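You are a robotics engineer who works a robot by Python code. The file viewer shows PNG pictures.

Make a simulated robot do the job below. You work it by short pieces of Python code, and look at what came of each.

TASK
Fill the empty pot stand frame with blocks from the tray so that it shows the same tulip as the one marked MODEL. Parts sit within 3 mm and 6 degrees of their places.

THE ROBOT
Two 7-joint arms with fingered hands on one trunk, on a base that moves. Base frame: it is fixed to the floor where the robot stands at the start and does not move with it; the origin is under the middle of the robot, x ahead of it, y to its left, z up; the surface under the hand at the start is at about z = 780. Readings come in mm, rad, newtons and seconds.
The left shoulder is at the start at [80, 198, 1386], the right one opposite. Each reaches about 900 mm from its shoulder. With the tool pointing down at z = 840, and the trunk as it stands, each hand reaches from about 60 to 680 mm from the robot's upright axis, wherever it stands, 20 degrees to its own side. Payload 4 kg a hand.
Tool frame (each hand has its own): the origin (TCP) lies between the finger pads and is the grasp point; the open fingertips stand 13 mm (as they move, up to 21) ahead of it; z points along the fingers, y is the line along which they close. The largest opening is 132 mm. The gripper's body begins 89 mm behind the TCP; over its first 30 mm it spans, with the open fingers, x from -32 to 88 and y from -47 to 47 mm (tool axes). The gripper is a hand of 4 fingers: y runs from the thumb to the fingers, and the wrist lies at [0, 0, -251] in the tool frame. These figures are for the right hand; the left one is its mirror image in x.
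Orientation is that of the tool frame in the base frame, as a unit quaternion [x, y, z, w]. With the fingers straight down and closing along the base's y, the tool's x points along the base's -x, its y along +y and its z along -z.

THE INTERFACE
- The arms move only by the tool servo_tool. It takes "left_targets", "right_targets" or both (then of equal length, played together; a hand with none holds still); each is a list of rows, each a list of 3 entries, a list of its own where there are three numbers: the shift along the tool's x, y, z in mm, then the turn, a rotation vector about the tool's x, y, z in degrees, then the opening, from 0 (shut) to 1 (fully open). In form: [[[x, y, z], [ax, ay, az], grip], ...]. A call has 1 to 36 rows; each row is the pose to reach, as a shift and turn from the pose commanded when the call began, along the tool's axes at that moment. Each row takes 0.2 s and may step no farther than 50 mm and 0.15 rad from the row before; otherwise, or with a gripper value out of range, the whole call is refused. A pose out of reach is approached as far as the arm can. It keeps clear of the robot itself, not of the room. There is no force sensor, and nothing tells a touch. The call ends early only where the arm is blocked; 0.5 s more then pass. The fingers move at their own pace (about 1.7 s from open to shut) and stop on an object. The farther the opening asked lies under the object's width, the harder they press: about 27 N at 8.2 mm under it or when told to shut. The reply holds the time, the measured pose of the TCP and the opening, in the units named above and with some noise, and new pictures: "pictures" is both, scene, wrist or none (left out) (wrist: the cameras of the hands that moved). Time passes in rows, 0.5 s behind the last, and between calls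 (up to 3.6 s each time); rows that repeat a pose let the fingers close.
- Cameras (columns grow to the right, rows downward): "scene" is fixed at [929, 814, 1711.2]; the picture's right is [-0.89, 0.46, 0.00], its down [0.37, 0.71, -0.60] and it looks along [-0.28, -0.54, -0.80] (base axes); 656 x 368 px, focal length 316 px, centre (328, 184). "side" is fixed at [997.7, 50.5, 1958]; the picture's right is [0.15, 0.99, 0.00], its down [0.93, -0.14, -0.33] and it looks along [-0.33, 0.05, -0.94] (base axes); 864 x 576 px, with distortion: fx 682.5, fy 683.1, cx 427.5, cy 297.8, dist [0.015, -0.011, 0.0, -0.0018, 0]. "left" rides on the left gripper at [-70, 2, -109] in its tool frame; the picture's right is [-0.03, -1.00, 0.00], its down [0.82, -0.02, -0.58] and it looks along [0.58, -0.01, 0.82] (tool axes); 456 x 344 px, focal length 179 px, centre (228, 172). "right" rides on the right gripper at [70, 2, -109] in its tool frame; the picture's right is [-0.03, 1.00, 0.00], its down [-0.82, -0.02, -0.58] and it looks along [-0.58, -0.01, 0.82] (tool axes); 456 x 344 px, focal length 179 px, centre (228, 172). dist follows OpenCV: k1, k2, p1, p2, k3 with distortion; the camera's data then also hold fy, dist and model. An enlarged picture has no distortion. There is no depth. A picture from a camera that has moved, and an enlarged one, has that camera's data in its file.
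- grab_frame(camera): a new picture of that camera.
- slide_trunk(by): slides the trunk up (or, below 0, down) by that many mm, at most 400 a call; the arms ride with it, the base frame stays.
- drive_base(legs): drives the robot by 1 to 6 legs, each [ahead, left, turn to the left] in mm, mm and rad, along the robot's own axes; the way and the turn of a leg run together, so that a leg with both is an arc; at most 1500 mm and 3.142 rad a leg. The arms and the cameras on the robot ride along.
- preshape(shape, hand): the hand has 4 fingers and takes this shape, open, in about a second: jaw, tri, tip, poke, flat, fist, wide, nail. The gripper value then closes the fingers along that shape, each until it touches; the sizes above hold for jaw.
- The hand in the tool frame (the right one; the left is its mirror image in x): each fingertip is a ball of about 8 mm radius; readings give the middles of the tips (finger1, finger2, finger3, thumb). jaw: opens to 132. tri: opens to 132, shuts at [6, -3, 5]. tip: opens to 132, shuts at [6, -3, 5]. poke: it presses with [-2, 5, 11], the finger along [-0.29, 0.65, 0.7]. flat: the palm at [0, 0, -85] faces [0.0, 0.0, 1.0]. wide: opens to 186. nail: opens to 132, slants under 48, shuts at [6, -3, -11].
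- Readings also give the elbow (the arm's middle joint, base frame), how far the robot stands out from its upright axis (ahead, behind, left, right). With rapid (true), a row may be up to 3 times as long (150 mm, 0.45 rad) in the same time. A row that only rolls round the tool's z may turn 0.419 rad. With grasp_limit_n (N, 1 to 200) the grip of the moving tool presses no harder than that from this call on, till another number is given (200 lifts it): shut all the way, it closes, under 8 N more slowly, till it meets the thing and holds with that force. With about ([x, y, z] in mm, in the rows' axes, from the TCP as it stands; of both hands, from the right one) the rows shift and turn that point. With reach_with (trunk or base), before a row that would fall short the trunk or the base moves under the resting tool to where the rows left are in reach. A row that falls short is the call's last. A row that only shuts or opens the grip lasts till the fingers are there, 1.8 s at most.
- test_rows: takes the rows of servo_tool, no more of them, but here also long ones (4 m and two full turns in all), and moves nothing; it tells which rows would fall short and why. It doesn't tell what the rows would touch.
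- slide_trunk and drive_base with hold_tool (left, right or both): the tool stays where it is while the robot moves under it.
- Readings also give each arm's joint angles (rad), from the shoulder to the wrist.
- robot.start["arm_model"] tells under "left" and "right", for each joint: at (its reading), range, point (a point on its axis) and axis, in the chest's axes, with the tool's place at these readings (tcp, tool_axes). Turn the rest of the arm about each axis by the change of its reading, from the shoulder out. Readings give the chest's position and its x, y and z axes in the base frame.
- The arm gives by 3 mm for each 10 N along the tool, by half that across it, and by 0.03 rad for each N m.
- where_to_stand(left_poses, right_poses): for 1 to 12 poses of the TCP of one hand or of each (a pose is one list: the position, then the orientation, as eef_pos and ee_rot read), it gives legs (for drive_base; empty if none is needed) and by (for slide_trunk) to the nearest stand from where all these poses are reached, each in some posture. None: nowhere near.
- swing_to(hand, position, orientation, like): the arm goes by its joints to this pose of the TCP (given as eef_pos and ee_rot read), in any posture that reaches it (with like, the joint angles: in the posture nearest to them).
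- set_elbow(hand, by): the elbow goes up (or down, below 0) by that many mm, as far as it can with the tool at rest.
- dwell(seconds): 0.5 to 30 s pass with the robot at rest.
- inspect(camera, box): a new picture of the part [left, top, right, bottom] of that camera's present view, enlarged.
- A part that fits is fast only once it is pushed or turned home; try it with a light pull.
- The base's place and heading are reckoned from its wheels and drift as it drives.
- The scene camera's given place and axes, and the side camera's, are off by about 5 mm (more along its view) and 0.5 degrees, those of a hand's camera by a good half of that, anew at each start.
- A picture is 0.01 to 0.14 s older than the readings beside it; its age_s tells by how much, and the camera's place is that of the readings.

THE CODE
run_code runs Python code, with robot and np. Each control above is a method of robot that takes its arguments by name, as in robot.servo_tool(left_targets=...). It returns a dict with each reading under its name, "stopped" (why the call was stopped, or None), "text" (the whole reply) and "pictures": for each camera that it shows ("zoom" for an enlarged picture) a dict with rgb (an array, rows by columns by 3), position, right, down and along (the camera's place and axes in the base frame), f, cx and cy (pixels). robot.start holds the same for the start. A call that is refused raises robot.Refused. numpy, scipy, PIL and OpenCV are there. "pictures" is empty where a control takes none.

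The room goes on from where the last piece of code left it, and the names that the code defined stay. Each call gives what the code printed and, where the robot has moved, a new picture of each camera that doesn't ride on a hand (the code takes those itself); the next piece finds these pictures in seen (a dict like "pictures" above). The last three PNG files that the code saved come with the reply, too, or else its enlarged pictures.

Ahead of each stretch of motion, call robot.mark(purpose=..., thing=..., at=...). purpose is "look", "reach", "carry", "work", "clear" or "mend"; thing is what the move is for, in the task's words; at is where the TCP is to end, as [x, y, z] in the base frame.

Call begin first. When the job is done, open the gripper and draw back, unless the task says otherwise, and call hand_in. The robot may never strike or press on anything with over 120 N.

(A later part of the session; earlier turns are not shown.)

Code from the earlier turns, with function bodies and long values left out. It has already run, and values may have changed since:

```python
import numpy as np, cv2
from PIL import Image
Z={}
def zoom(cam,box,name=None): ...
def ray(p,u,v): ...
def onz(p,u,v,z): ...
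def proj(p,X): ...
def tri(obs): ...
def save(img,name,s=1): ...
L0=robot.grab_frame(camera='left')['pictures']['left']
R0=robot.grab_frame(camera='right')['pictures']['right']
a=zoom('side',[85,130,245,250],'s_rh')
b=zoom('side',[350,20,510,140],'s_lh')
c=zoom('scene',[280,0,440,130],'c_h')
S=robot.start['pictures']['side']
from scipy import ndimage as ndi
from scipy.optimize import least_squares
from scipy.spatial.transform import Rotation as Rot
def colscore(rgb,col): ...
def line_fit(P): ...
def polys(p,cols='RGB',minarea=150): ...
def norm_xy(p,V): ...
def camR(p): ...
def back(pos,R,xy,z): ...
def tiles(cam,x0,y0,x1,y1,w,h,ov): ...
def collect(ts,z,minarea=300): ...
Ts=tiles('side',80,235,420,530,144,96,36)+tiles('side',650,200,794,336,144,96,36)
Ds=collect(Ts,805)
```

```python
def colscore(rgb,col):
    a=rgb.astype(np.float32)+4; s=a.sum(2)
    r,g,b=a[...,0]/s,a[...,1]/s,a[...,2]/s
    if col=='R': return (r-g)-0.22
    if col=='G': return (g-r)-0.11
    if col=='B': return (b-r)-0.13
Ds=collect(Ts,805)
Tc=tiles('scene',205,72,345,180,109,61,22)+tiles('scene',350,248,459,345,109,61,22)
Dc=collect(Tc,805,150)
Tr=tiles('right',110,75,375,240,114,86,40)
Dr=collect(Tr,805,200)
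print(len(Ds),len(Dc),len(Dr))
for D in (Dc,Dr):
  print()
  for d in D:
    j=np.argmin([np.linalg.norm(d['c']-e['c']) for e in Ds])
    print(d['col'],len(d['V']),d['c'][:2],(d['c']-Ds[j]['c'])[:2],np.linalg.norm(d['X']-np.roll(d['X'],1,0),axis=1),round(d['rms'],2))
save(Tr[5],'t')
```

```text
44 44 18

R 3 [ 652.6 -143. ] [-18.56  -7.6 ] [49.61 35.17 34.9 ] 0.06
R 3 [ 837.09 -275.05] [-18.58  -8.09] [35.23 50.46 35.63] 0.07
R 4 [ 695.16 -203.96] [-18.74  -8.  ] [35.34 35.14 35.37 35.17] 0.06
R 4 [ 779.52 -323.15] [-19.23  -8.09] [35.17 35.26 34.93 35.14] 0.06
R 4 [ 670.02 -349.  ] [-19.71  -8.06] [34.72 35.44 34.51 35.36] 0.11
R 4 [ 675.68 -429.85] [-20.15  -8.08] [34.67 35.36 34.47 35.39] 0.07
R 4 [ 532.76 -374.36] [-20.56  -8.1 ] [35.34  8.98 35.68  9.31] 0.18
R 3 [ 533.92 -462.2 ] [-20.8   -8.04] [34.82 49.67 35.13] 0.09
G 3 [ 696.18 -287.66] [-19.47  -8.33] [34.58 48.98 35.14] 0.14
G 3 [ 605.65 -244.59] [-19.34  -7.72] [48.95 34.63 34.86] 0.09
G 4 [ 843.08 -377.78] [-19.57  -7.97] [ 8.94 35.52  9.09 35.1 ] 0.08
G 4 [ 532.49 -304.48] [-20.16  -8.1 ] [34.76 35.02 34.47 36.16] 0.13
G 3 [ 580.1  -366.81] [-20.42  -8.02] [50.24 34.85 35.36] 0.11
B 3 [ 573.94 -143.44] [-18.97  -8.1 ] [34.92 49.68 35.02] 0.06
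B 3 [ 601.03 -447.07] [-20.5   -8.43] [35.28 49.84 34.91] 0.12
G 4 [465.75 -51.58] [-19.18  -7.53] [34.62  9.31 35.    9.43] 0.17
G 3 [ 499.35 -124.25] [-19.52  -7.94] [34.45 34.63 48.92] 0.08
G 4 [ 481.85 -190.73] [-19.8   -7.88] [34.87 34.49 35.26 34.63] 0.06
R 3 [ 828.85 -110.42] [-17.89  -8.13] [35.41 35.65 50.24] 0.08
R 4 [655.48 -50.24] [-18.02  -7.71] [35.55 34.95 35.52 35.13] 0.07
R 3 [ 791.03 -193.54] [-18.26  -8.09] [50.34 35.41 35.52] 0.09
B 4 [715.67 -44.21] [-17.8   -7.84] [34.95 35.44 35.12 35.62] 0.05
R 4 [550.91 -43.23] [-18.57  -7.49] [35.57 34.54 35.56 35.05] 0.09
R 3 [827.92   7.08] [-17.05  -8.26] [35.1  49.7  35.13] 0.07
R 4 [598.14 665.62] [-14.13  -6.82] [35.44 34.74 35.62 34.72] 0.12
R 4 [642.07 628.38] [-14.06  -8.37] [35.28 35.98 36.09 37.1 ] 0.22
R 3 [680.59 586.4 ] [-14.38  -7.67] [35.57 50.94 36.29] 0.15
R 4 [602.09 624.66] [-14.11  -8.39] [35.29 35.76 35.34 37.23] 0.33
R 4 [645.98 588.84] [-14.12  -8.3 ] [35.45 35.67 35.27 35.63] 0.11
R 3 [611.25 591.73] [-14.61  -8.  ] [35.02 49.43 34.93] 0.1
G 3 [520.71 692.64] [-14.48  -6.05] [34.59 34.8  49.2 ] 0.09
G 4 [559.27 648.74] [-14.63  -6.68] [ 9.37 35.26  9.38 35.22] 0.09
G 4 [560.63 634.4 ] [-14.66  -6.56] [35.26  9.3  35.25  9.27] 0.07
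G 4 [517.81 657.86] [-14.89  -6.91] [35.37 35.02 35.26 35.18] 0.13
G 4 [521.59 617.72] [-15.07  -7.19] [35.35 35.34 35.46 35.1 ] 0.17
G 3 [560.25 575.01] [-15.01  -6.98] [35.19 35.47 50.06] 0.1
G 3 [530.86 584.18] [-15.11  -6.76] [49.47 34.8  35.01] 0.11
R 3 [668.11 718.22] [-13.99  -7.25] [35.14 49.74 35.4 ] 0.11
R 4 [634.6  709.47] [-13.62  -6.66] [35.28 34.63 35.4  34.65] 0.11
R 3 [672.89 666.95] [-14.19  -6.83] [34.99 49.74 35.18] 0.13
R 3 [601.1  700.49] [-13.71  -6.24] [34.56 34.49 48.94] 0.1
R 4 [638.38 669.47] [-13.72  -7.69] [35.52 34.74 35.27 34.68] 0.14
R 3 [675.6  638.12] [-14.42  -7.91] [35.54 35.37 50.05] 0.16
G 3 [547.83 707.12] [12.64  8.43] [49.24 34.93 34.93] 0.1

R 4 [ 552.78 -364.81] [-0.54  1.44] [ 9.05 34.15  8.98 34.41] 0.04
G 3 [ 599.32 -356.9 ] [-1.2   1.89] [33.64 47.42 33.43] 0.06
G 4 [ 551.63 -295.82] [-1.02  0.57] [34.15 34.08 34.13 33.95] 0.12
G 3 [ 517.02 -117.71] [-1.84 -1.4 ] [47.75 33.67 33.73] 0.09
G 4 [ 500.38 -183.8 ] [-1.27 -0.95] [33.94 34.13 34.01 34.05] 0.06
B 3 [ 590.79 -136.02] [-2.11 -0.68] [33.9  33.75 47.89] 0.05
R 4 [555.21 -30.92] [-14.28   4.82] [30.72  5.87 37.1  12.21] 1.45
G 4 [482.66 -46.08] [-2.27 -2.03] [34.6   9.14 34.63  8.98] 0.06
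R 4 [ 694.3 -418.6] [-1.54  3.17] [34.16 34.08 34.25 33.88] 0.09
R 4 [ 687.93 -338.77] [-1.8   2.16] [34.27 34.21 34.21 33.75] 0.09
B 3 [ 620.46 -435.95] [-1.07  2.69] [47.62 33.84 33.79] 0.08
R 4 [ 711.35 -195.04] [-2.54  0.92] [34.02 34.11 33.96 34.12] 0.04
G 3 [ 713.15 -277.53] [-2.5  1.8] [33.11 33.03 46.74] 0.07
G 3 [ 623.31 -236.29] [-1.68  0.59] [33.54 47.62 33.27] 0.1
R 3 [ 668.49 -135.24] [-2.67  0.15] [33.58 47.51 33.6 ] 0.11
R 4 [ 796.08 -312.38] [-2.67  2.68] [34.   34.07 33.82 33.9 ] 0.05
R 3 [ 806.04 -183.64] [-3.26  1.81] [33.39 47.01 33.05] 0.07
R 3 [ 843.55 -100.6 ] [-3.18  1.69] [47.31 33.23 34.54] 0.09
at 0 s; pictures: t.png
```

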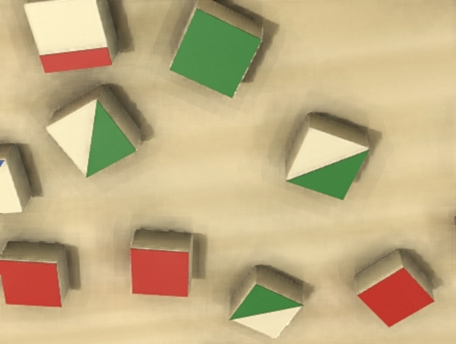

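```python
def R2(t): return np.array([[np.cos(t),-np.sin(t)],[np.sin(t),np.cos(t)]])
def canon(kind,h=17.5,w=9.6):
    if kind=='full': return np.array([[h,h],[-h,h],[-h,-h],[h,-h]])
    if kind=='diag': return np.array([[h,h],[-h,h],[h,-h]])
    return np.array([[h,h],[h-w,h],[h-w,-h],[h,-h]])
def classify(d):
    X=d['X'][:,:2];L=np.linalg.norm(X-np.roll(X,-1,0),axis=1)
    if len(X)==3:
        i=np.argmax(L);c=(X[i]+X[(i+1)%3])/2;v=X[(i+2)%3]-c
        return 'diag',c,np.arctan2(v[1],v[0])-np.pi/4
    if L.min()>25:
        c=X.mean(0);a=np.arctan2(*(X-c).T[::-1])-np.pi/4
        return 'full',c,np.angle(np.exp(4j*a).mean())/4
    i=np.argmax(L);t=(X[(i+1)%4]-X[i])/L[i];n=np.array([-t[1],t[0]]);c=X.mean(0)
    return 'stripe',c,np.arctan2(n[1],n[0])
def brightness_at(ts,X):
    for p in ts:
        u,v=proj(p,X)
        if 5<u<p['rgb'].shape[1]-5 and 5<v<p['rgb'].shape[0]-5: return p['rgb'][int(v)-2:int(v)+3,int(u)-2:int(u)+3].reshape(-1,3).mean(0)
B=[]
for d in Ds:
    k,c,t=classify(d)
    if k=='stripe':
        n=np.array([np.cos(t),np.sin(t)])
        sc=[]
        for s in (1,-1):
            cs=np.array([brightness_at(Ts,[*(c-s*n*q),805]) for q in (8,14,20,26)])
            sc.append((cs[:,2]/cs[:,0]).mean()-cs.std(0).sum()/100)
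        if sc[1]>sc[0]: t+=np.pi;n=-n
        c=c-n*12.7
    B.append(dict(col=d['col'],kind=k,c=c,t=(t+np.pi)%(2*np.pi)-np.pi,model=c[1]>300))
for i,b in enumerate(B): print(i,b['col'],b['kind'],b['c'],round(np.degrees(b['t']),1),b['model'])
def corners(b,z,h=17.5,w=9.6,c=None,t=None):
    c=b['c'] if c is None else c;t=b['t'] if t is None else t
    P=canon(b['kind'],h,w)@R2(t).T+c
    return np.c_[P,np.full(len(P),z)]
def match(D,off,maxrms=0.2,tol=7):
    out=[]
    for d in D:
        if d['rms']>maxrms: continue
        X=d['X'][:,:2]-off
        for i,b in enumerate(B):
            if b['col']!=d['col']: continue
            C=corners(b,0)[:,:2]
            if len(C)!=len(X): continue
            if np.linalg.norm(C.mean(0)-X.mean(0))>tol: continue
            dd=np.linalg.norm((C-C.mean(0))[:,None]-(X-X.mean(0))[None],axis=2)
            if dd.min(1).max()<4: out.append((i,d['xy'][dd.argmin(1)]))
    return out
Ms=match(Ds,0);Mc=match(Dc,np.array([-17,-7.6]));Mr=match(Dr,np.array([-2,1]))
print(len(Ms),len(Mc),len(Mr))
cams=[(Ts[0],Ms,[5,5,7],0.5),(Tc[0],Mc,[5,5,7],0.5),(Tr[0],Mr,[3,3,3],0.3)]
def unpack(x):
    return x[:18].reshape(3,6),x[18],x[19],x[20:23],x[23:].reshape(-1,3)
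def res(x):
    cp,zt,zm,hh,bp=unpack(x);r=[]
    for k,(p,M,sp,sr) in enumerate(cams):
        R=camR(p)@Rot.from_rotvec(cp[k,3:]).as_matrix();pos=p['position']+camR(p)@cp[k,:3]
        r+=list(cp[k,:3]/sp)+list(cp[k,3:]/np.radians(sr))
        for i,xy in M:
            C=corners(B[i],zm if B[i]['model'] else zt,hh[k],9.6-2*(17.5-hh[k]),bp[i,:2],bp[i,2]);Q=(C-pos)@R
            r+=list(((Q[:,:2]/Q[:,2:]-xy)*Q[:,2:]/0.3).ravel())
    for i,b in enumerate(B): r+=list((bp[i,:2]-b['c'])/100)+[(bp[i,2]-b['t'])/1]
    return np.array(r)
x0=np.r_[np.zeros(18),805,805,17.5,17.5,17.5,np.array([[*b['c'],b['t']] for b in B]).ravel()]
sol=least_squares(res,x0,loss='soft_l1',x_scale='jac')
cp,zt,zm,hh,bp=unpack(sol.x)
print(cp[:,:3],np.degrees(cp[:,3:]),zt,zm,hh,res(sol.x).std())
cov=np.linalg.inv(sol.jac.T@sol.jac);print(np.sqrt(np.diag(cov))[18:26])
for i,b in enumerate(B): print(i,b['col'],b['kind'],bp[i,:2],round(np.degrees(bp[i,2]),1))
```

```text
0 R stripe [ 540.67 -367.44] 5.3 False
1 G full [ 552.66 -296.39] -28.3 False
2 G diag [ 514.77 -109.22] -105.0 False
3 G full [ 501.65 -182.86] 39.1 False
4 B diag [ 586.84 -129.8 ] -87.4 False
5 R full [569.48 -35.74] -30.6 False
6 G stripe [495.91 -37.69] -149.9 False
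7 R diag [ 558.81 -461.38] 74.5 False
8 G diag [ 598.1  -366.71] 28.0 False
9 B diag [ 627.17 -432.5 ] -177.5 False
10 R diag [ 678.39 -139.34] 106.4 False
11 G diag [ 617.36 -239.96] -23.0 False
12 R full [673.5  -42.52] 41.3 False
13 R full [ 695.83 -421.77] -6.2 False
14 R full [ 689.73 -340.94] -6.7 False
15 R full [ 713.9  -195.96] 38.1 False
16 G diag [ 723.71 -277.51] 147.7 False
17 B full [733.47 -36.37] 5.1 False
18 R full [ 798.75 -315.06] 37.4 False
19 R diag [ 810.8  -193.57] 55.5 False
20 R diag [ 845.59 -110.45] 37.0 False
21 R diag [838.33  20.15] -80.9 False
22 G stripe [ 874.38 -374.68] 157.5 False
23 R diag [ 857.93 -274.93] 60.8 False
24 R full [652.1  677.16] 5.4 True
25 R full [648.22 716.13] 5.4 True
26 R diag [620.9  592.11] 12.0 True
27 R full [616.2  633.05] 6.3 True
28 R full [612.27 672.45] 5.3 True
29 R diag [608.4  711.99] -84.4 True
30 G diag [580.53 588.4 ] -174.4 True
31 G stripe [576.59 628.33] 95.8 True
32 G stripe [572.61 668.05] -84.2 True
33 G diag [568.94 707.88] 95.7 True
34 G diag [540.78 584.43] 6.4 True
35 G full [536.66 624.92] 5.7 True
36 G full [532.69 664.78] 5.4 True
37 G diag [528.82 703.95] -84.6 True
38 R diag [700.35 600.47] -175.1 True
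39 R diag [696.53 640.43] 94.3 True
40 R diag [692.44 680.2 ] -174.9 True
41 R diag [688.57 720.14] 95.5 True
42 R full [660.09 597.14] 7.0 True
43 R full [656.14 636.75] 5.8 True
31 42 17
[[-1.62  1.34  6.47]
 [ 0.05  5.72  3.21]
 [ 0.03  1.15 -2.6 ]] [[ 0.2  -0.11 -0.17]
 [-0.05 -0.51 -0.3 ]
 [ 0.13 -0.35  0.04]] 805.6944912260454 806.8495893190974 [17.43 17.39 17.06] 0.5550930274725803
[3.84 3.87 0.06 0.06 0.07 3.12 2.69 0.01]
0 R stripe [ 539.15 -368.73] 5.4
1 G full [ 550.87 -298.02] -28.2
2 G diag [ 512.4  -112.03] -104.4
3 G full [ 499.68 -185.27] 39.3
4 B diag [ 584.42 -132.27] -87.1
5 R full [566.75 -38.56] -30.4
6 G stripe [493.39 -40.77] -149.7
7 R diag [ 557.65 -462.11] 74.8
8 G diag [ 596.36 -367.62] 28.2
9 B diag [ 625.39 -433.42] -177.3
10 R diag [ 675.56 -141.18] 106.6
11 G diag [ 615.22 -241.51] -22.9
12 R full [670.4  -44.92] 41.5
13 R full [ 693.93 -422.13] -5.9
14 R full [ 687.58 -341.73] -6.4
15 R full [ 711.16 -197.44] 38.4
16 G diag [ 721.04 -278.52] 148.0
17 B full [730.05 -38.58] 5.4
18 R full [ 795.99 -315.54] 37.6
19 R diag [ 807.6  -194.54] 55.7
20 R diag [ 841.89 -111.77] 37.1
21 R diag [834.23  17.97] -80.6
22 G stripe [ 871.44 -374.46] 157.6
23 R diag [ 854.79 -275.27] 61.1
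24 R full [647.28 669.53] 5.8
25 R full [643.19 709.12] 5.8
26 R diag [615.99 585.95] 6.0
27 R full [616.2  633.05] 6.3
28 R full [607.52 665.39] 5.9
29 R diag [603.52 704.83] -84.1
30 G diag [576.06 581.69] -174.2
31 G stripe [572.   621.48] 95.8
32 G stripe [567.97 661.01] -84.1
33 G diag [563.89 700.82] 95.9
34 G diag [536.56 577.85] 6.0
35 G full [532.31 617.3 ] 5.8
36 G full [528.21 657.  ] 6.0
37 G diag [524.28 696.59] -84.2
38 R diag [695.16 593.91] -174.1
39 R diag [690.76 633.66] 96.0
40 R diag [686.6  673.72] -174.0
41 R diag [682.78 712.96] 95.9
42 R full [655.53 589.76] 6.0
43 R full [656.14 636.75] 5.8
at 0 s; pictures: none, as the robot has not moved
```

```python
for i,b in enumerate(B): b['c']=bp[i,:2].copy();b['t']=bp[i,2]
CORR={'side':cp[0].copy(),'scene':cp[1].copy()}
def fixcam(p,c):
    R0=camR(p);R=R0@Rot.from_rotvec(c[3:]).as_matrix()
    q=dict(p);q.update(position=p['position']+R0@c[:3],right=R[:,0],down=R[:,1],along=R[:,2]);return q
def sample(p,X):
    uv=proj(p,X.reshape(-1,3))-0.5
    o=np.stack([ndi.map_coordinates(p['rgb'][...,k].astype(np.float32),[uv[:,1],uv[:,0]],order=1,cval=np.nan) for k in range(3)],-1)
    return o.reshape(X.shape[:-1]+(3,))
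def rect(ps,c,t,z,ha,hb,res=0.25):
    # picture: rows along -a (far = top), columns along -b (left = +b)
    a=np.arange(ha,-ha,-res)-res/2;b=np.arange(hb,-hb,-res)-res/2
    A,Bb=np.meshgrid(a,b,indexing='ij');P=np.stack([A,Bb],-1)@R2(t).T+c
    X=np.concatenate([P,np.full(A.shape+(1,),z)],-1);out=np.full(A.shape+(3,),np.nan)
    for p in ps:
        o=sample(p,X);m=np.isnan(out[...,0]);out[m]=o[m]
    return np.nan_to_num(out),a,b
Fs=[fixcam(p,CORR['side']) for p in tiles('side',505,228,670,390,144,96,30)]
Fc=[fixcam(p,CORR['scene']) for p in tiles('scene',295,185,404,278,109,61,22)]
g=[]
for a,b in [((314,212),(340,96)),((432,403),(244,181)),((560,335),(314,244))]:
    g.append(tri([(fixcam(Z['s_frame'],CORR['side']),*a),(fixcam(Z['c_frame'],CORR['scene']),*b)]));print(g[-1])
for a,b in [((183,173),(334,27)),((470,29),(493,147)),((699,372),(318,329)),((400,535),(157,184))]:
    print('rim',tri([(fixcam(Z['s_frame'],CORR['side']),*a),(fixcam(Z['c_frame'],CORR['scene']),*b)]))
fc=(g[0][0]+g[2][0])[:2]/2;ft=np.arctan2(*(g[1][0]-g[0][0])[1::-1]);print(fc,np.degrees(ft))
i1,aa,bb=rect(Fs,fc,ft,796,125,105);i2,_,_=rect(Fc,fc,ft,796,125,105)
save(np.hstack([i1,i2]),'rect')
```

```text
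(array([604.03, 332.16, 794.81]), [np.float64(0.5190555396411773), np.float64(0.5190555396413598)])
(array([717.12, 369.96, 796.39]), [np.float64(0.3295541179804811), np.float64(0.3295541179801277)])
(array([690.88, 445.46, 793.08]), [np.float64(0.1973042360290275), np.float64(0.1973042360292579)])
rim (array([573.43, 266.66, 798.59]), [np.float64(0.11926311026570043), np.float64(0.11926311026574243)])
rim (array([514.11, 437.8 , 798.7 ]), [np.float64(0.0833595469249997), np.float64(0.08335954692505465)])
rim (array([722.58, 510.86, 796.02]), [np.float64(0.660733426827721), np.float64(0.6607334268279587)])
rim (array([782.53, 338.63, 794.7 ]), [np.float64(0.07626419184813366), np.float64(0.07626419184785711)])
[647.45 388.81] 18.4827690238312
at 0 s; pictures: rect.png
```

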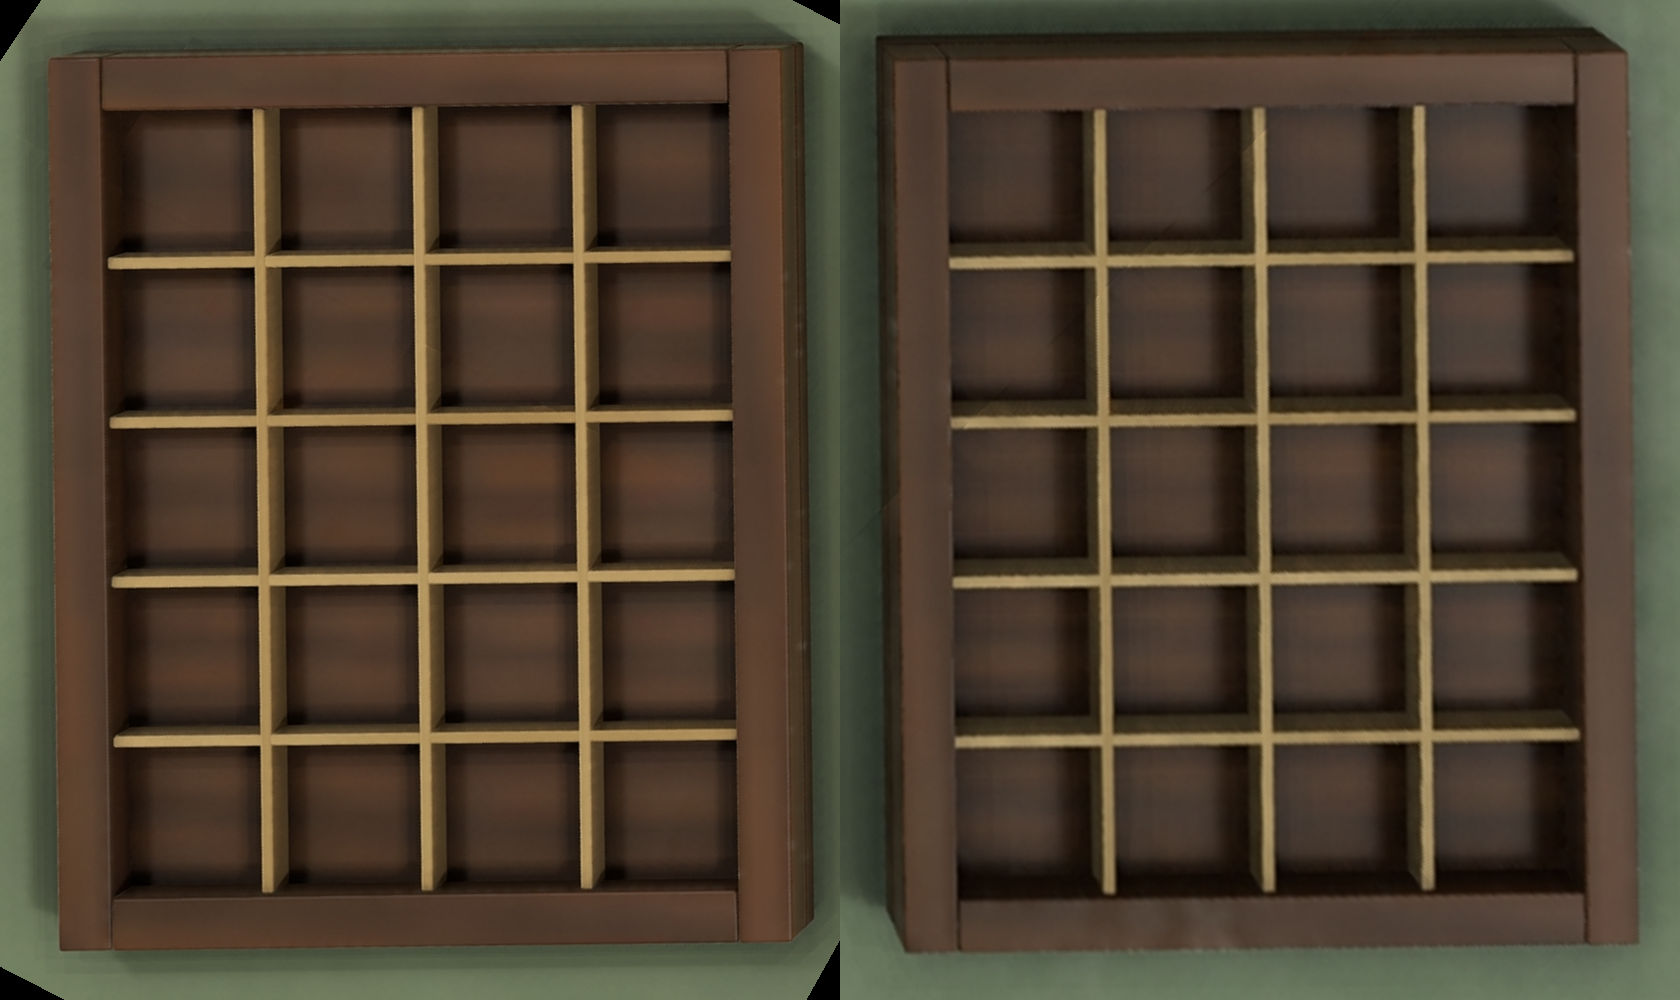

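```python
ft=np.radians(19.25)
def edges(prof,x,th):
    g=np.gradient(ndi.gaussian_filter1d(prof,1.5),x);out=[]
    for i in range(1,len(g)-1):
        if abs(g[i])>th and abs(g[i])>=abs(g[i-1]) and abs(g[i])>abs(g[i+1]): out.append((round(float(x[i]),2),int(g[i])))
    return out
for nm,F in (('side',Fs),('scene',Fc)):
    im,aa,bb=rect(F,fc,ft,796,125,105,0.1);G=im[...,1]
    print(nm,F[0]['position'],R2(-ft)@(F[0]['position'][:2]-fc))
    for a0 in (-80,0,80): print(' b @a',a0,edges(G[np.abs(aa-a0)<10].mean(0),bb,14))
    for b0 in (-60,60): print(' a @b',b0,edges(G[:,np.abs(bb-b0)<10].mean(1),aa,14))
# a white/red block: profiles
Tsf=[fixcam(p,CORR['side']) for p in Ts];Tcf=[fixcam(p,CORR['scene']) for p in Tc]
ims=[]
for i in (0,6,7,21):
    b=B[i];row=[]
    for T in (Tsf,Tcf):
        im,aa,bb=rect(T,b['c'],b['t'],zt,45,45,0.2);row.append(im)
    ims.append(np.vstack(row))
    print(i,R2(-b['t'])@(Tsf[0]['position'][:2]-b['c']),R2(-b['t'])@(Tcf[0]['position'][:2]-b['c']))
save(np.hstack(ims),'blk')
```

```text
side [ 996.58   49.03 1951.45] [ 217.59 -435.89]
 b @a -80 [(91.85, -31), (91.35, 39), (79.25, -25), (78.65, 57), (40.75, -224), (40.15, 23), (37.95, 95), (34.05, 63), (0.85, -238), (0.25, 24), (-1.95, 104), (-5.45, 60), (-38.95, -241), (-39.55, 25), (-41.75, 110), (-45.05, 68), (-78.25, -77), (-90.85, -36), (-91.35, 51), (-91.85, -15), (-95.05, 25), (-97.15, -49)]
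 b @a 0 [(91.85, -21), (91.35, 37), (79.25, -23), (78.65, 59), (40.65, -224), (40.05, 27), (37.85, 86), (33.95, 63), (0.75, -241), (0.15, 25), (-2.05, 93), (-3.65, 15), (-5.65, 60), (-39.05, -225), (-39.65, 18), (-41.85, 105), (-45.15, 60), (-78.35, -65), (-90.85, -25), (-91.45, 56), (-94.95, 36), (-95.45, -17), (-97.25, -48)]
 b @a 80 [(91.45, 16), (78.65, 51), (40.55, -230), (39.95, 28), (37.75, 86), (33.85, 73), (0.65, -243), (0.05, 26), (-2.05, 94), (-5.75, 71), (-39.15, -223), (-39.75, 18), (-41.95, 100), (-45.25, 56), (-78.55, -52), (-91.45, 43), (-95.05, 32), (-95.55, -21), (-97.35, -52)]
 a @b -60 [(113.45, 16), (112.45, -45), (111.75, 43), (111.25, -42), (110.65, 18), (99.15, 29), (98.15, 62), (62.65, -23), (61.35, -151), (58.65, 189), (23.05, -18), (22.65, -17), (21.55, -151), (18.75, 189), (16.05, -14), (-16.55, -21), (-18.35, -153), (-21.15, 206), (-55.95, -29), (-58.25, -139), (-60.95, 178), (-95.65, 17), (-97.55, -14), (-98.75, -60), (-99.45, 22), (-111.05, 19), (-111.65, -62), (-117.45, -16)]
 a @b 60 [(113.45, 30), (112.65, -37), (111.75, 50), (111.15, -31), (99.05, 21), (98.35, 64), (62.75, -43), (61.55, -143), (58.75, 230), (56.05, -15), (23.15, -29), (21.65, -141), (18.85, 215), (16.15, -15), (-16.35, -33), (-18.15, -145), (-20.95, 233), (-23.75, -14), (-55.85, -35), (-56.95, -20), (-58.05, -144), (-60.85, 215), (-98.85, -54), (-99.45, 25), (-111.65, -37), (-117.35, -16)]
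scene [ 930.16  816.35 1705.19] [407.85 310.42]
 b @a -80 [(94.75, 22), (89.95, -25), (77.05, 23), (43.15, -27), (40.35, -89), (37.55, 82), (3.75, -22), (0.45, -99), (-2.35, 93), (-35.75, -25), (-39.35, -95), (-42.25, 95), (-80.45, -36), (-93.35, -23)]
 b @a 0 [(94.75, 21), (89.85, -28), (76.95, 28), (43.15, -29), (40.35, -116), (37.45, 108), (3.65, -29), (0.35, -106), (-2.45, 101), (-35.85, -22), (-39.55, -94), (-42.35, 87), (-80.65, -34)]
 b @a 80 [(94.65, 29), (92.65, -14), (89.85, -31), (76.95, 20), (43.05, -28), (40.25, -103), (37.35, 98), (3.55, -33), (0.35, -103), (-2.55, 107), (-35.95, -25), (-39.65, -103), (-42.45, 95), (-80.65, -39), (-93.55, -24)]
 a @b -60 [(117.15, 29), (110.65, -34), (98.65, 19), (64.95, -17), (61.35, -95), (58.65, 84), (25.45, -14), (21.55, -88), (18.75, 82), (-14.15, -16), (-18.35, -87), (-21.15, 85), (-53.65, -16), (-58.25, -86), (-61.05, 81), (-99.35, -42), (-112.25, -37)]
 a @b 60 [(117.35, 33), (110.75, -23), (98.25, 18), (65.15, -27), (61.65, -97), (58.75, 112), (25.65, -30), (21.65, -93), (18.85, 111), (-13.85, -27), (-18.25, -98), (-21.05, 114), (-53.45, -20), (-58.05, -88), (-60.95, 98), (-99.25, -31), (-112.25, -25)]
0 [494.97 372.52] [ 501.59 1142.67]
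6 [-479.63  176.68] [-809.91 -519.09]
7 [ 608.1  -290.08] [1331.38  -25.43]
21 [ -4.19 165.25] [-772.08  224.75]
at 0 s; pictures: blk.png
```

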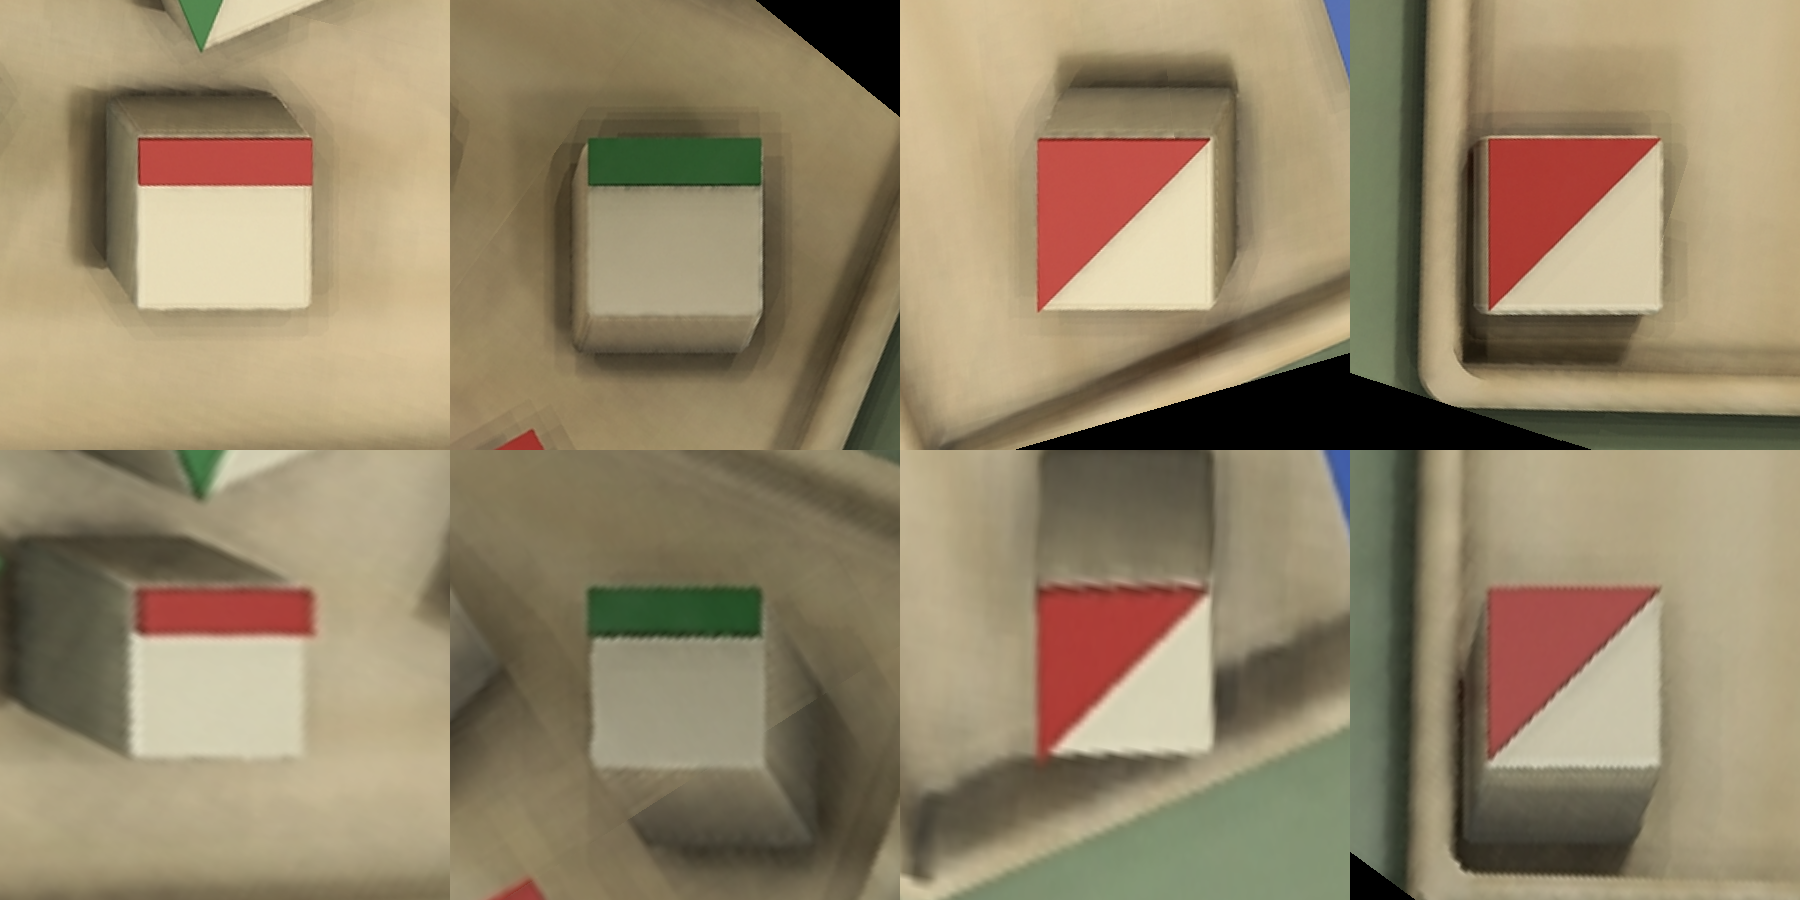

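```python
fc=fc+R2(ft)@np.array([0.25,-0.85]);PITCH=39.85
def cellxy(r,c,fc_=None,ft_=None):
    fc_=fc if fc_ is None else fc_;ft_=ft if ft_ is None else ft_
    return fc_+R2(ft_)@np.array([(r-2)*PITCH,(c-1.5)*PITCH])
def Rdown(yaw):
    # tool x points along the heading 'yaw', z down
    x=np.array([np.cos(yaw),np.sin(yaw),0]);z=np.array([0,0,-1.]);return np.array([x,np.cross(z,x),z]).T
def pose(p,R): return [*map(float,p),*map(float,Rot.from_matrix(R).as_quat())]
need=[1,2,3,5,6,7,8,10,11,12,13,14,15,16,18,19,20,21,22,23]
fr=[pose([*cellxy(r,c),812],Rdown(0)) for r in (0,4) for c in (0,3)]
def q(ids,hand='left'):
    ps=fr+[pose([*B[i]['c'],808],Rdown(0)) for i in ids]
    r=robot.where_to_stand(**{hand+'_poses':ps});print(hand,ids,r['text'])
q([]);q([6,5]);q([21,10,11]);q([20,19,16,7]);q([22,23,7,13,21]);q([22,23,7,13,21],'right')
r=robot.where_to_stand(left_poses=[pose([*B[22]['c'],808],Rdown(0))]);print(r['text'])
r=robot.where_to_stand(right_poses=[pose([*B[22]['c'],808],Rdown(0))]);print(r['text'])
a=zoom('left',[190,70,330,200],'lb');b=zoom('side',[260,90,460,230],'sb');c=zoom('scene',[360,120,480,230],'cb')
```

```text
left [] legs: [[75.0, 150.0, 0.0], [0.0, 0.0, -0.524]]
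by: -200.0
left [6, 5] legs: [[75.0, 150.0, 0.0], [0.0, 0.0, -0.524]]
by: -200.0
left [21, 10, 11] legs: [[75.0, 150.0, 0.0], [0.0, 0.0, -1.047]]
by: -200.0
left [20, 19, 16, 7] legs: None
by: None
left [22, 23, 7, 13, 21] legs: None
by: None
right [22, 23, 7, 13, 21] legs: None
by: None
legs: None
by: None
legs: None
by: None
at 0 s; pictures: scene, side, 070_zoom.png, 071_zoom.png, 072_zoom.png
```

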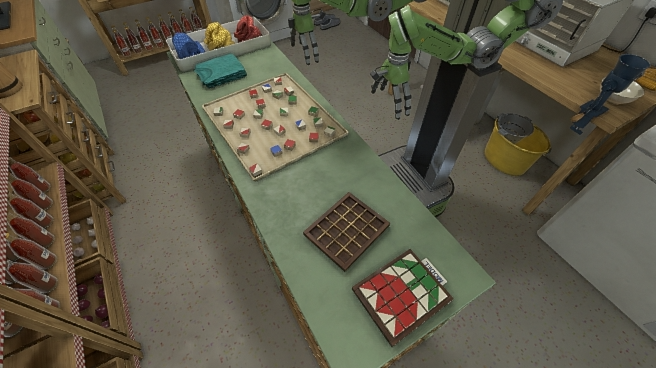

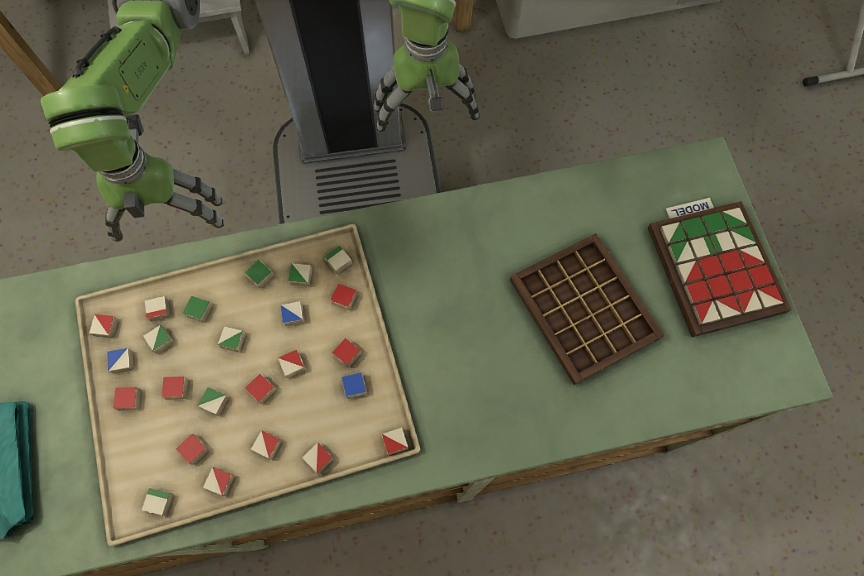

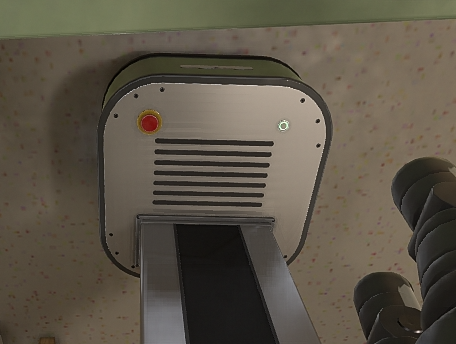

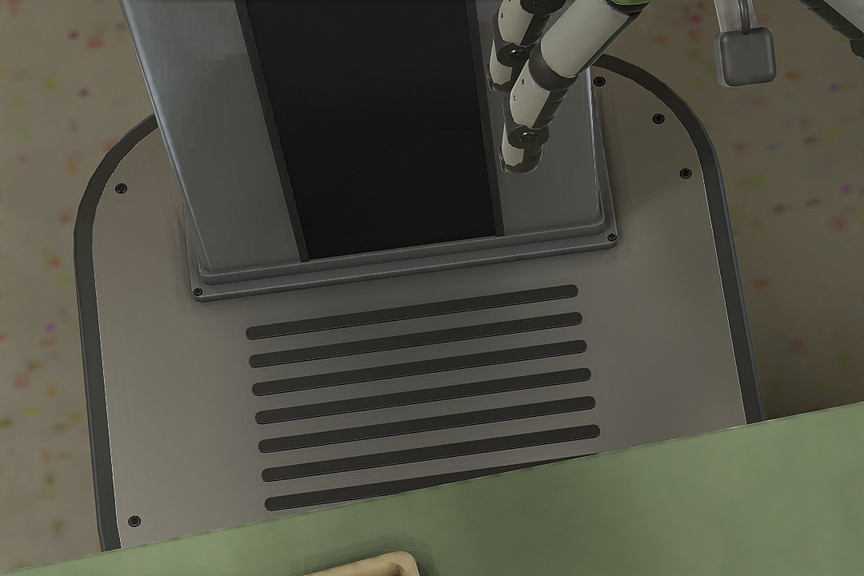

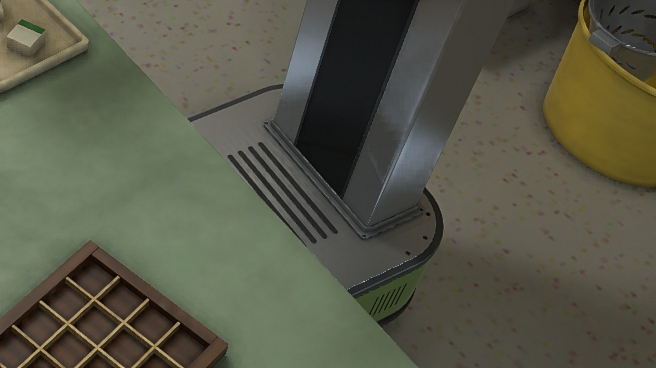

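```python
lb=Z['lb'];sb=fixcam(Z['sb'],CORR['side']);cb=fixcam(Z['cb'],CORR['scene'])
for a,b,c in [((137,216),(612,238),(366,236)),((274,220),(197,292),(268,125))]:
    print(tri([(lb,*a),(sb,*b),(cb,*c)]))
zb=tri([(lb,137,216),(sb,612,238),(cb,366,236)])[0][2]
for uv in [(212,74),(98,135),(99,200),(332,140),(318,205),(118,92),(314,96),(140,78),(285,79)]: print(uv,onz(lb,*uv,zb))
for uv in [(210,53),(130,60),(290,66)]: print('low',uv,onz(lb,*uv,40))
Sf=fixcam(S,CORR['side'])
for uv in [(0,280),(360,209),(724,137)]: print('edge',onz(Sf,*uv,780))
print(onz(sb,0,572,780),onz(sb,864,401,780), onz(lb,0,39,780), onz(lb,455,19,780))
AM=robot.start['arm_model']
def fk(hand,qj,allpts=False):
    m=AM[hand];R=np.eye(3);t=np.zeros(3);pts=[];axs=[]
    for k in range(7):
        p=np.array(m['point'][k]);a=np.array(m['axis'][k]);a=a/np.linalg.norm(a)
        pts.append(R@p+t);axs.append(R@a)
        Rk=Rot.from_rotvec(a*(qj[k]-m['at'][k])).as_matrix()
        t=R@(p-Rk@p)+t;R=R@Rk
    P=R@np.array(m['tcp'])+t;Rt=R@np.array(m['tool_axes']).T
    return (P,Rt,np.array(pts),np.array(axs)) if allpts else (P,Rt)
print(np.array(AM['left']['tool_axes']),fk('left',AM['left']['at']))
print(robot.test_rows(left_targets=[[[-300,0,0],[0,0,0],1]])['text'])
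print(robot.test_rows(left_targets=[[[-330,50,0],[0,0,0],1],[[-350,50,0],[0,0,0],1],[[-370,50,0],[0,0,0],1]])['text'])
```

```text
(array([-54.66, 144.37, 262.98]), [np.float64(5.612338282663789), np.float64(5.27704790429563), np.float64(1.1453549296202699)])
(array([ -65.41, -148.53,  246.09]), [np.float64(3.338940634209388), np.float64(1.8706094612333277), np.float64(1.6154599139872006)])
(212, 74) [231.36  22.79 262.98]
(98, 135) [116.89 226.67 262.98]
(99, 200) [-19.74 228.82 262.98]
(332, 140) [ 118.03 -218.59  262.98]
(318, 205) [ -20.18 -224.78  262.98]
(118, 92) [196.66 188.32 262.98]
(314, 96) [ 198.28 -165.36  262.98]
(140, 78) [221.57 149.29 262.98]
(285, 79) [ 226.14 -107.26  262.98]
low (210, 53) [223.85  -0.11  40.  ]
low (130, 60) [205.59 171.96  40.  ]
low (290, 66) [ 201.87 -177.64   40.  ]
edge [ 432.82 -661.62  780.  ]
edge [388.23  10.08 780.  ]
edge [339.07 743.69 780.  ]
[ 400.66 -190.11  780.  ] [373.28 216.2  780.  ] [367.17 246.87 780.  ] [387.2 -65.2 780. ]
[[-1.  0. -0.]
 [ 0.  1. -0.]
 [ 0. -0. -1.]] (array([ 357.1,  146.4, -350.9]), array([[-1.,  0.,  0.],
       [ 0.,  1., -0.],
       [-0., -0., -1.]]))
every row is in reach
left fingertips at the last pose, as now bent (base frame): [[677.0, 220.0, 1030.0], [641.0, 220.0, 1030.0], [641.0, 72.0, 1030.0], [677.0, 72.0, 1030.0]]
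left hand would fall short: row 3 (row 3: the arm is stretched; short by 10.0 mm and 0.0 rad; the last pose is in reach with the trunk moved by -100.0 mm; with reach_with the robot looks for a place from which the rows are in reach)
left fingertips at the last pose, as now bent (base frame): [[747.0, 270.0, 1030.0], [711.0, 270.0, 1030.0], [711.0, 122.0, 1030.0], [747.0, 122.0, 1030.0]]
at 0 s; pictures: scene, side
```

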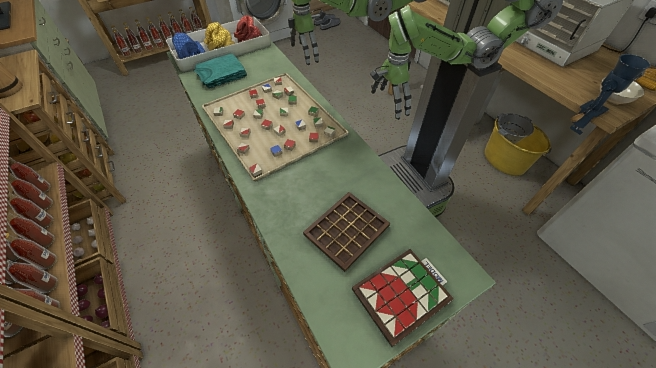

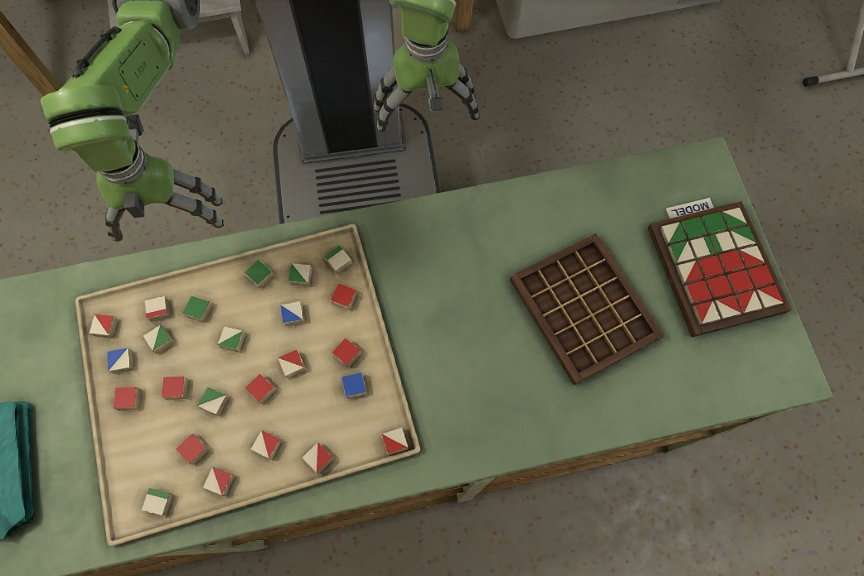

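```python
LIM=np.array(AM['left']['range'])
def ik(hand,P,R,q0,iters=60,marg=0.02):
    lim=np.array(AM[hand]['range']);q=np.array(q0,float)
    for it in range(iters):
        p,Rt,pts,axs=fk(hand,q,True)
        e=np.r_[(P-p)/300,Rot.from_matrix(R@Rt.T).as_rotvec()]
        if np.abs(e).max()<2e-4: break
        J=np.vstack([np.cross(axs,p-pts).T/300,axs.T]);free=np.ones(7,bool)
        for _ in range(4):
            Jf=J*free;dq=Jf.T@np.linalg.solve(Jf@Jf.T+1e-4*np.eye(6),e)
            bad=((q+dq>lim[:,1]-marg)&(dq>0)&(q>lim[:,1]-marg-1e-6))|((q+dq<lim[:,0]+marg)&(dq<0)&(q<lim[:,0]+marg+1e-6))
            if not bad.any(): break
            free&=~bad
        dq*=min(1,0.25/np.abs(dq).max());q=np.clip(q+dq,lim[:,0]+marg,lim[:,1]-marg)
    p,Rt=fk(hand,q)
    return q,np.linalg.norm(P-p),np.linalg.norm(Rot.from_matrix(R@Rt.T).as_rotvec())
for dz in (330,280,230,180,130,80,40):
    row=[]
    for r in (160,200,240,280,350,450,550,600,630):
        best=None
        for s in range(3):
            q0=np.array([0,-0.3+0.4*s,1.2,1.2,1.8,2.2,-0.3])
            qq,ep,er=ik('left',np.array([78+r,198,-dz-251.]),Rdown(0),q0)
            if ep<0.5 and er<0.003: best=qq;break
        row.append('   --   ' if best is None else '%4.1f/%4.1f'%(best[5],best[6]))
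    print(dz,row)
```

```text
330 [' 1.9/ 1.0', ' 1.9/ 0.9', ' 2.0/ 0.9', ' 2.0/ 0.9', ' 2.0/ 0.9', ' 1.9/ 1.0', ' 1.5/ 1.1', '   --   ', '   --   ']
280 [' 2.1/ 0.9', ' 2.2/ 0.8', ' 2.2/ 0.8', ' 2.2/ 0.8', ' 2.2/ 0.8', ' 2.1/ 0.9', ' 1.8/ 1.0', '   --   ', '   --   ']
230 [' 2.4/ 0.7', ' 2.4/ 0.6', ' 2.5/ 0.6', ' 2.5/ 0.6', ' 2.5/ 0.6', ' 2.3/ 0.7', ' 2.0/ 0.9', ' 1.7/ 1.0', '   --   ']
180 [' 2.7/ 0.4', ' 2.7/ 0.4', ' 2.8/ 0.4', ' 2.8/ 0.4', ' 2.7/ 0.4', ' 2.5/ 0.5', ' 2.2/ 0.8', ' 2.0/ 0.9', '   --   ']
130 ['   --   ', ' 2.8/ 0.3', ' 2.8/ 0.3', ' 2.8/ 0.3', ' 2.8/ 0.3', ' 2.8/ 0.3', ' 2.5/ 0.6', ' 2.2/ 0.8', ' 1.9/ 0.9']
80 ['   --   ', '   --   ', '   --   ', '   --   ', '   --   ', ' 2.8/ 0.3', ' 2.7/ 0.4', ' 2.4/ 0.7', ' 2.2/ 0.8']
40 ['   --   ', '   --   ', '   --   ', '   --   ', '   --   ', ' 2.8/ 0.3', ' 2.8/ 0.3', ' 2.5/ 0.5', ' 2.3/ 0.7']
at 0 s; pictures: none, as the robot has not moved
```

```python
robot.mark(purpose='reach',thing='block in the tray',at=[871,-374,810])
r=robot.preshape(shape='tip',hand='left');print(r['text'])
p=robot.grab_frame(camera='left')['pictures']['left'];save(p,'l',2)
a=zoom('side',[350,20,510,140]);save(a,'sl');a=zoom('scene',[340,50,440,130]);save(a,'cl')
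```

```text
time: 0.9
left_eef_pos: [359.5, 146.7, 1033.8]
left_ee_rot: [0.0, 1.0, 0.0, 0.0]
left_width: 132.1
left_shape: tip
left_fingertips: [[-17.7, 73.6, 5.5], [18.3, 74.1, 4.3], [18.3, -74.8, 4.7], [-18.3, -73.8, 4.2]]
left_joint angles: [-0.182, -0.932, 1.592, 1.395, 1.868, 2.838, -2.663]
left_elbow: [76.5, 199.5, 1175.5]
right_eef_pos: [487.6, -264.3, 1035.4]
right_ee_rot: [0.0, 1.0, 0.0, 0.0]
right_width: 132.1
right_shape: jaw
right_fingertips: [[16.5, 74.1, 5.5], [-18.7, 73.9, 4.4], [-17.9, -73.4, 5.0], [17.6, -74.0, 5.0]]
right_joint angles: [0.164, -0.23, 1.307, 0.983, 1.845, 2.862, 0.11]
right_elbow: [206.0, -218.6, 1177.1]
trunk travel left (down, up): [-796.0, 44.0]
robot x, y, heading: [1.1, -0.1, 0.001]
stands out: [539.0, 275.0, 283.0, 348.0]
chest position: [1.1, -0.3, 1386.2]
chest axes: [[1.0, 0.0, -0.0015], [0.0, 1.0, 0.0002], [0.0015, -0.0002, 1.0]]
at 1 s; pictures: scene, side, l.png, sl.png, cl.png
```

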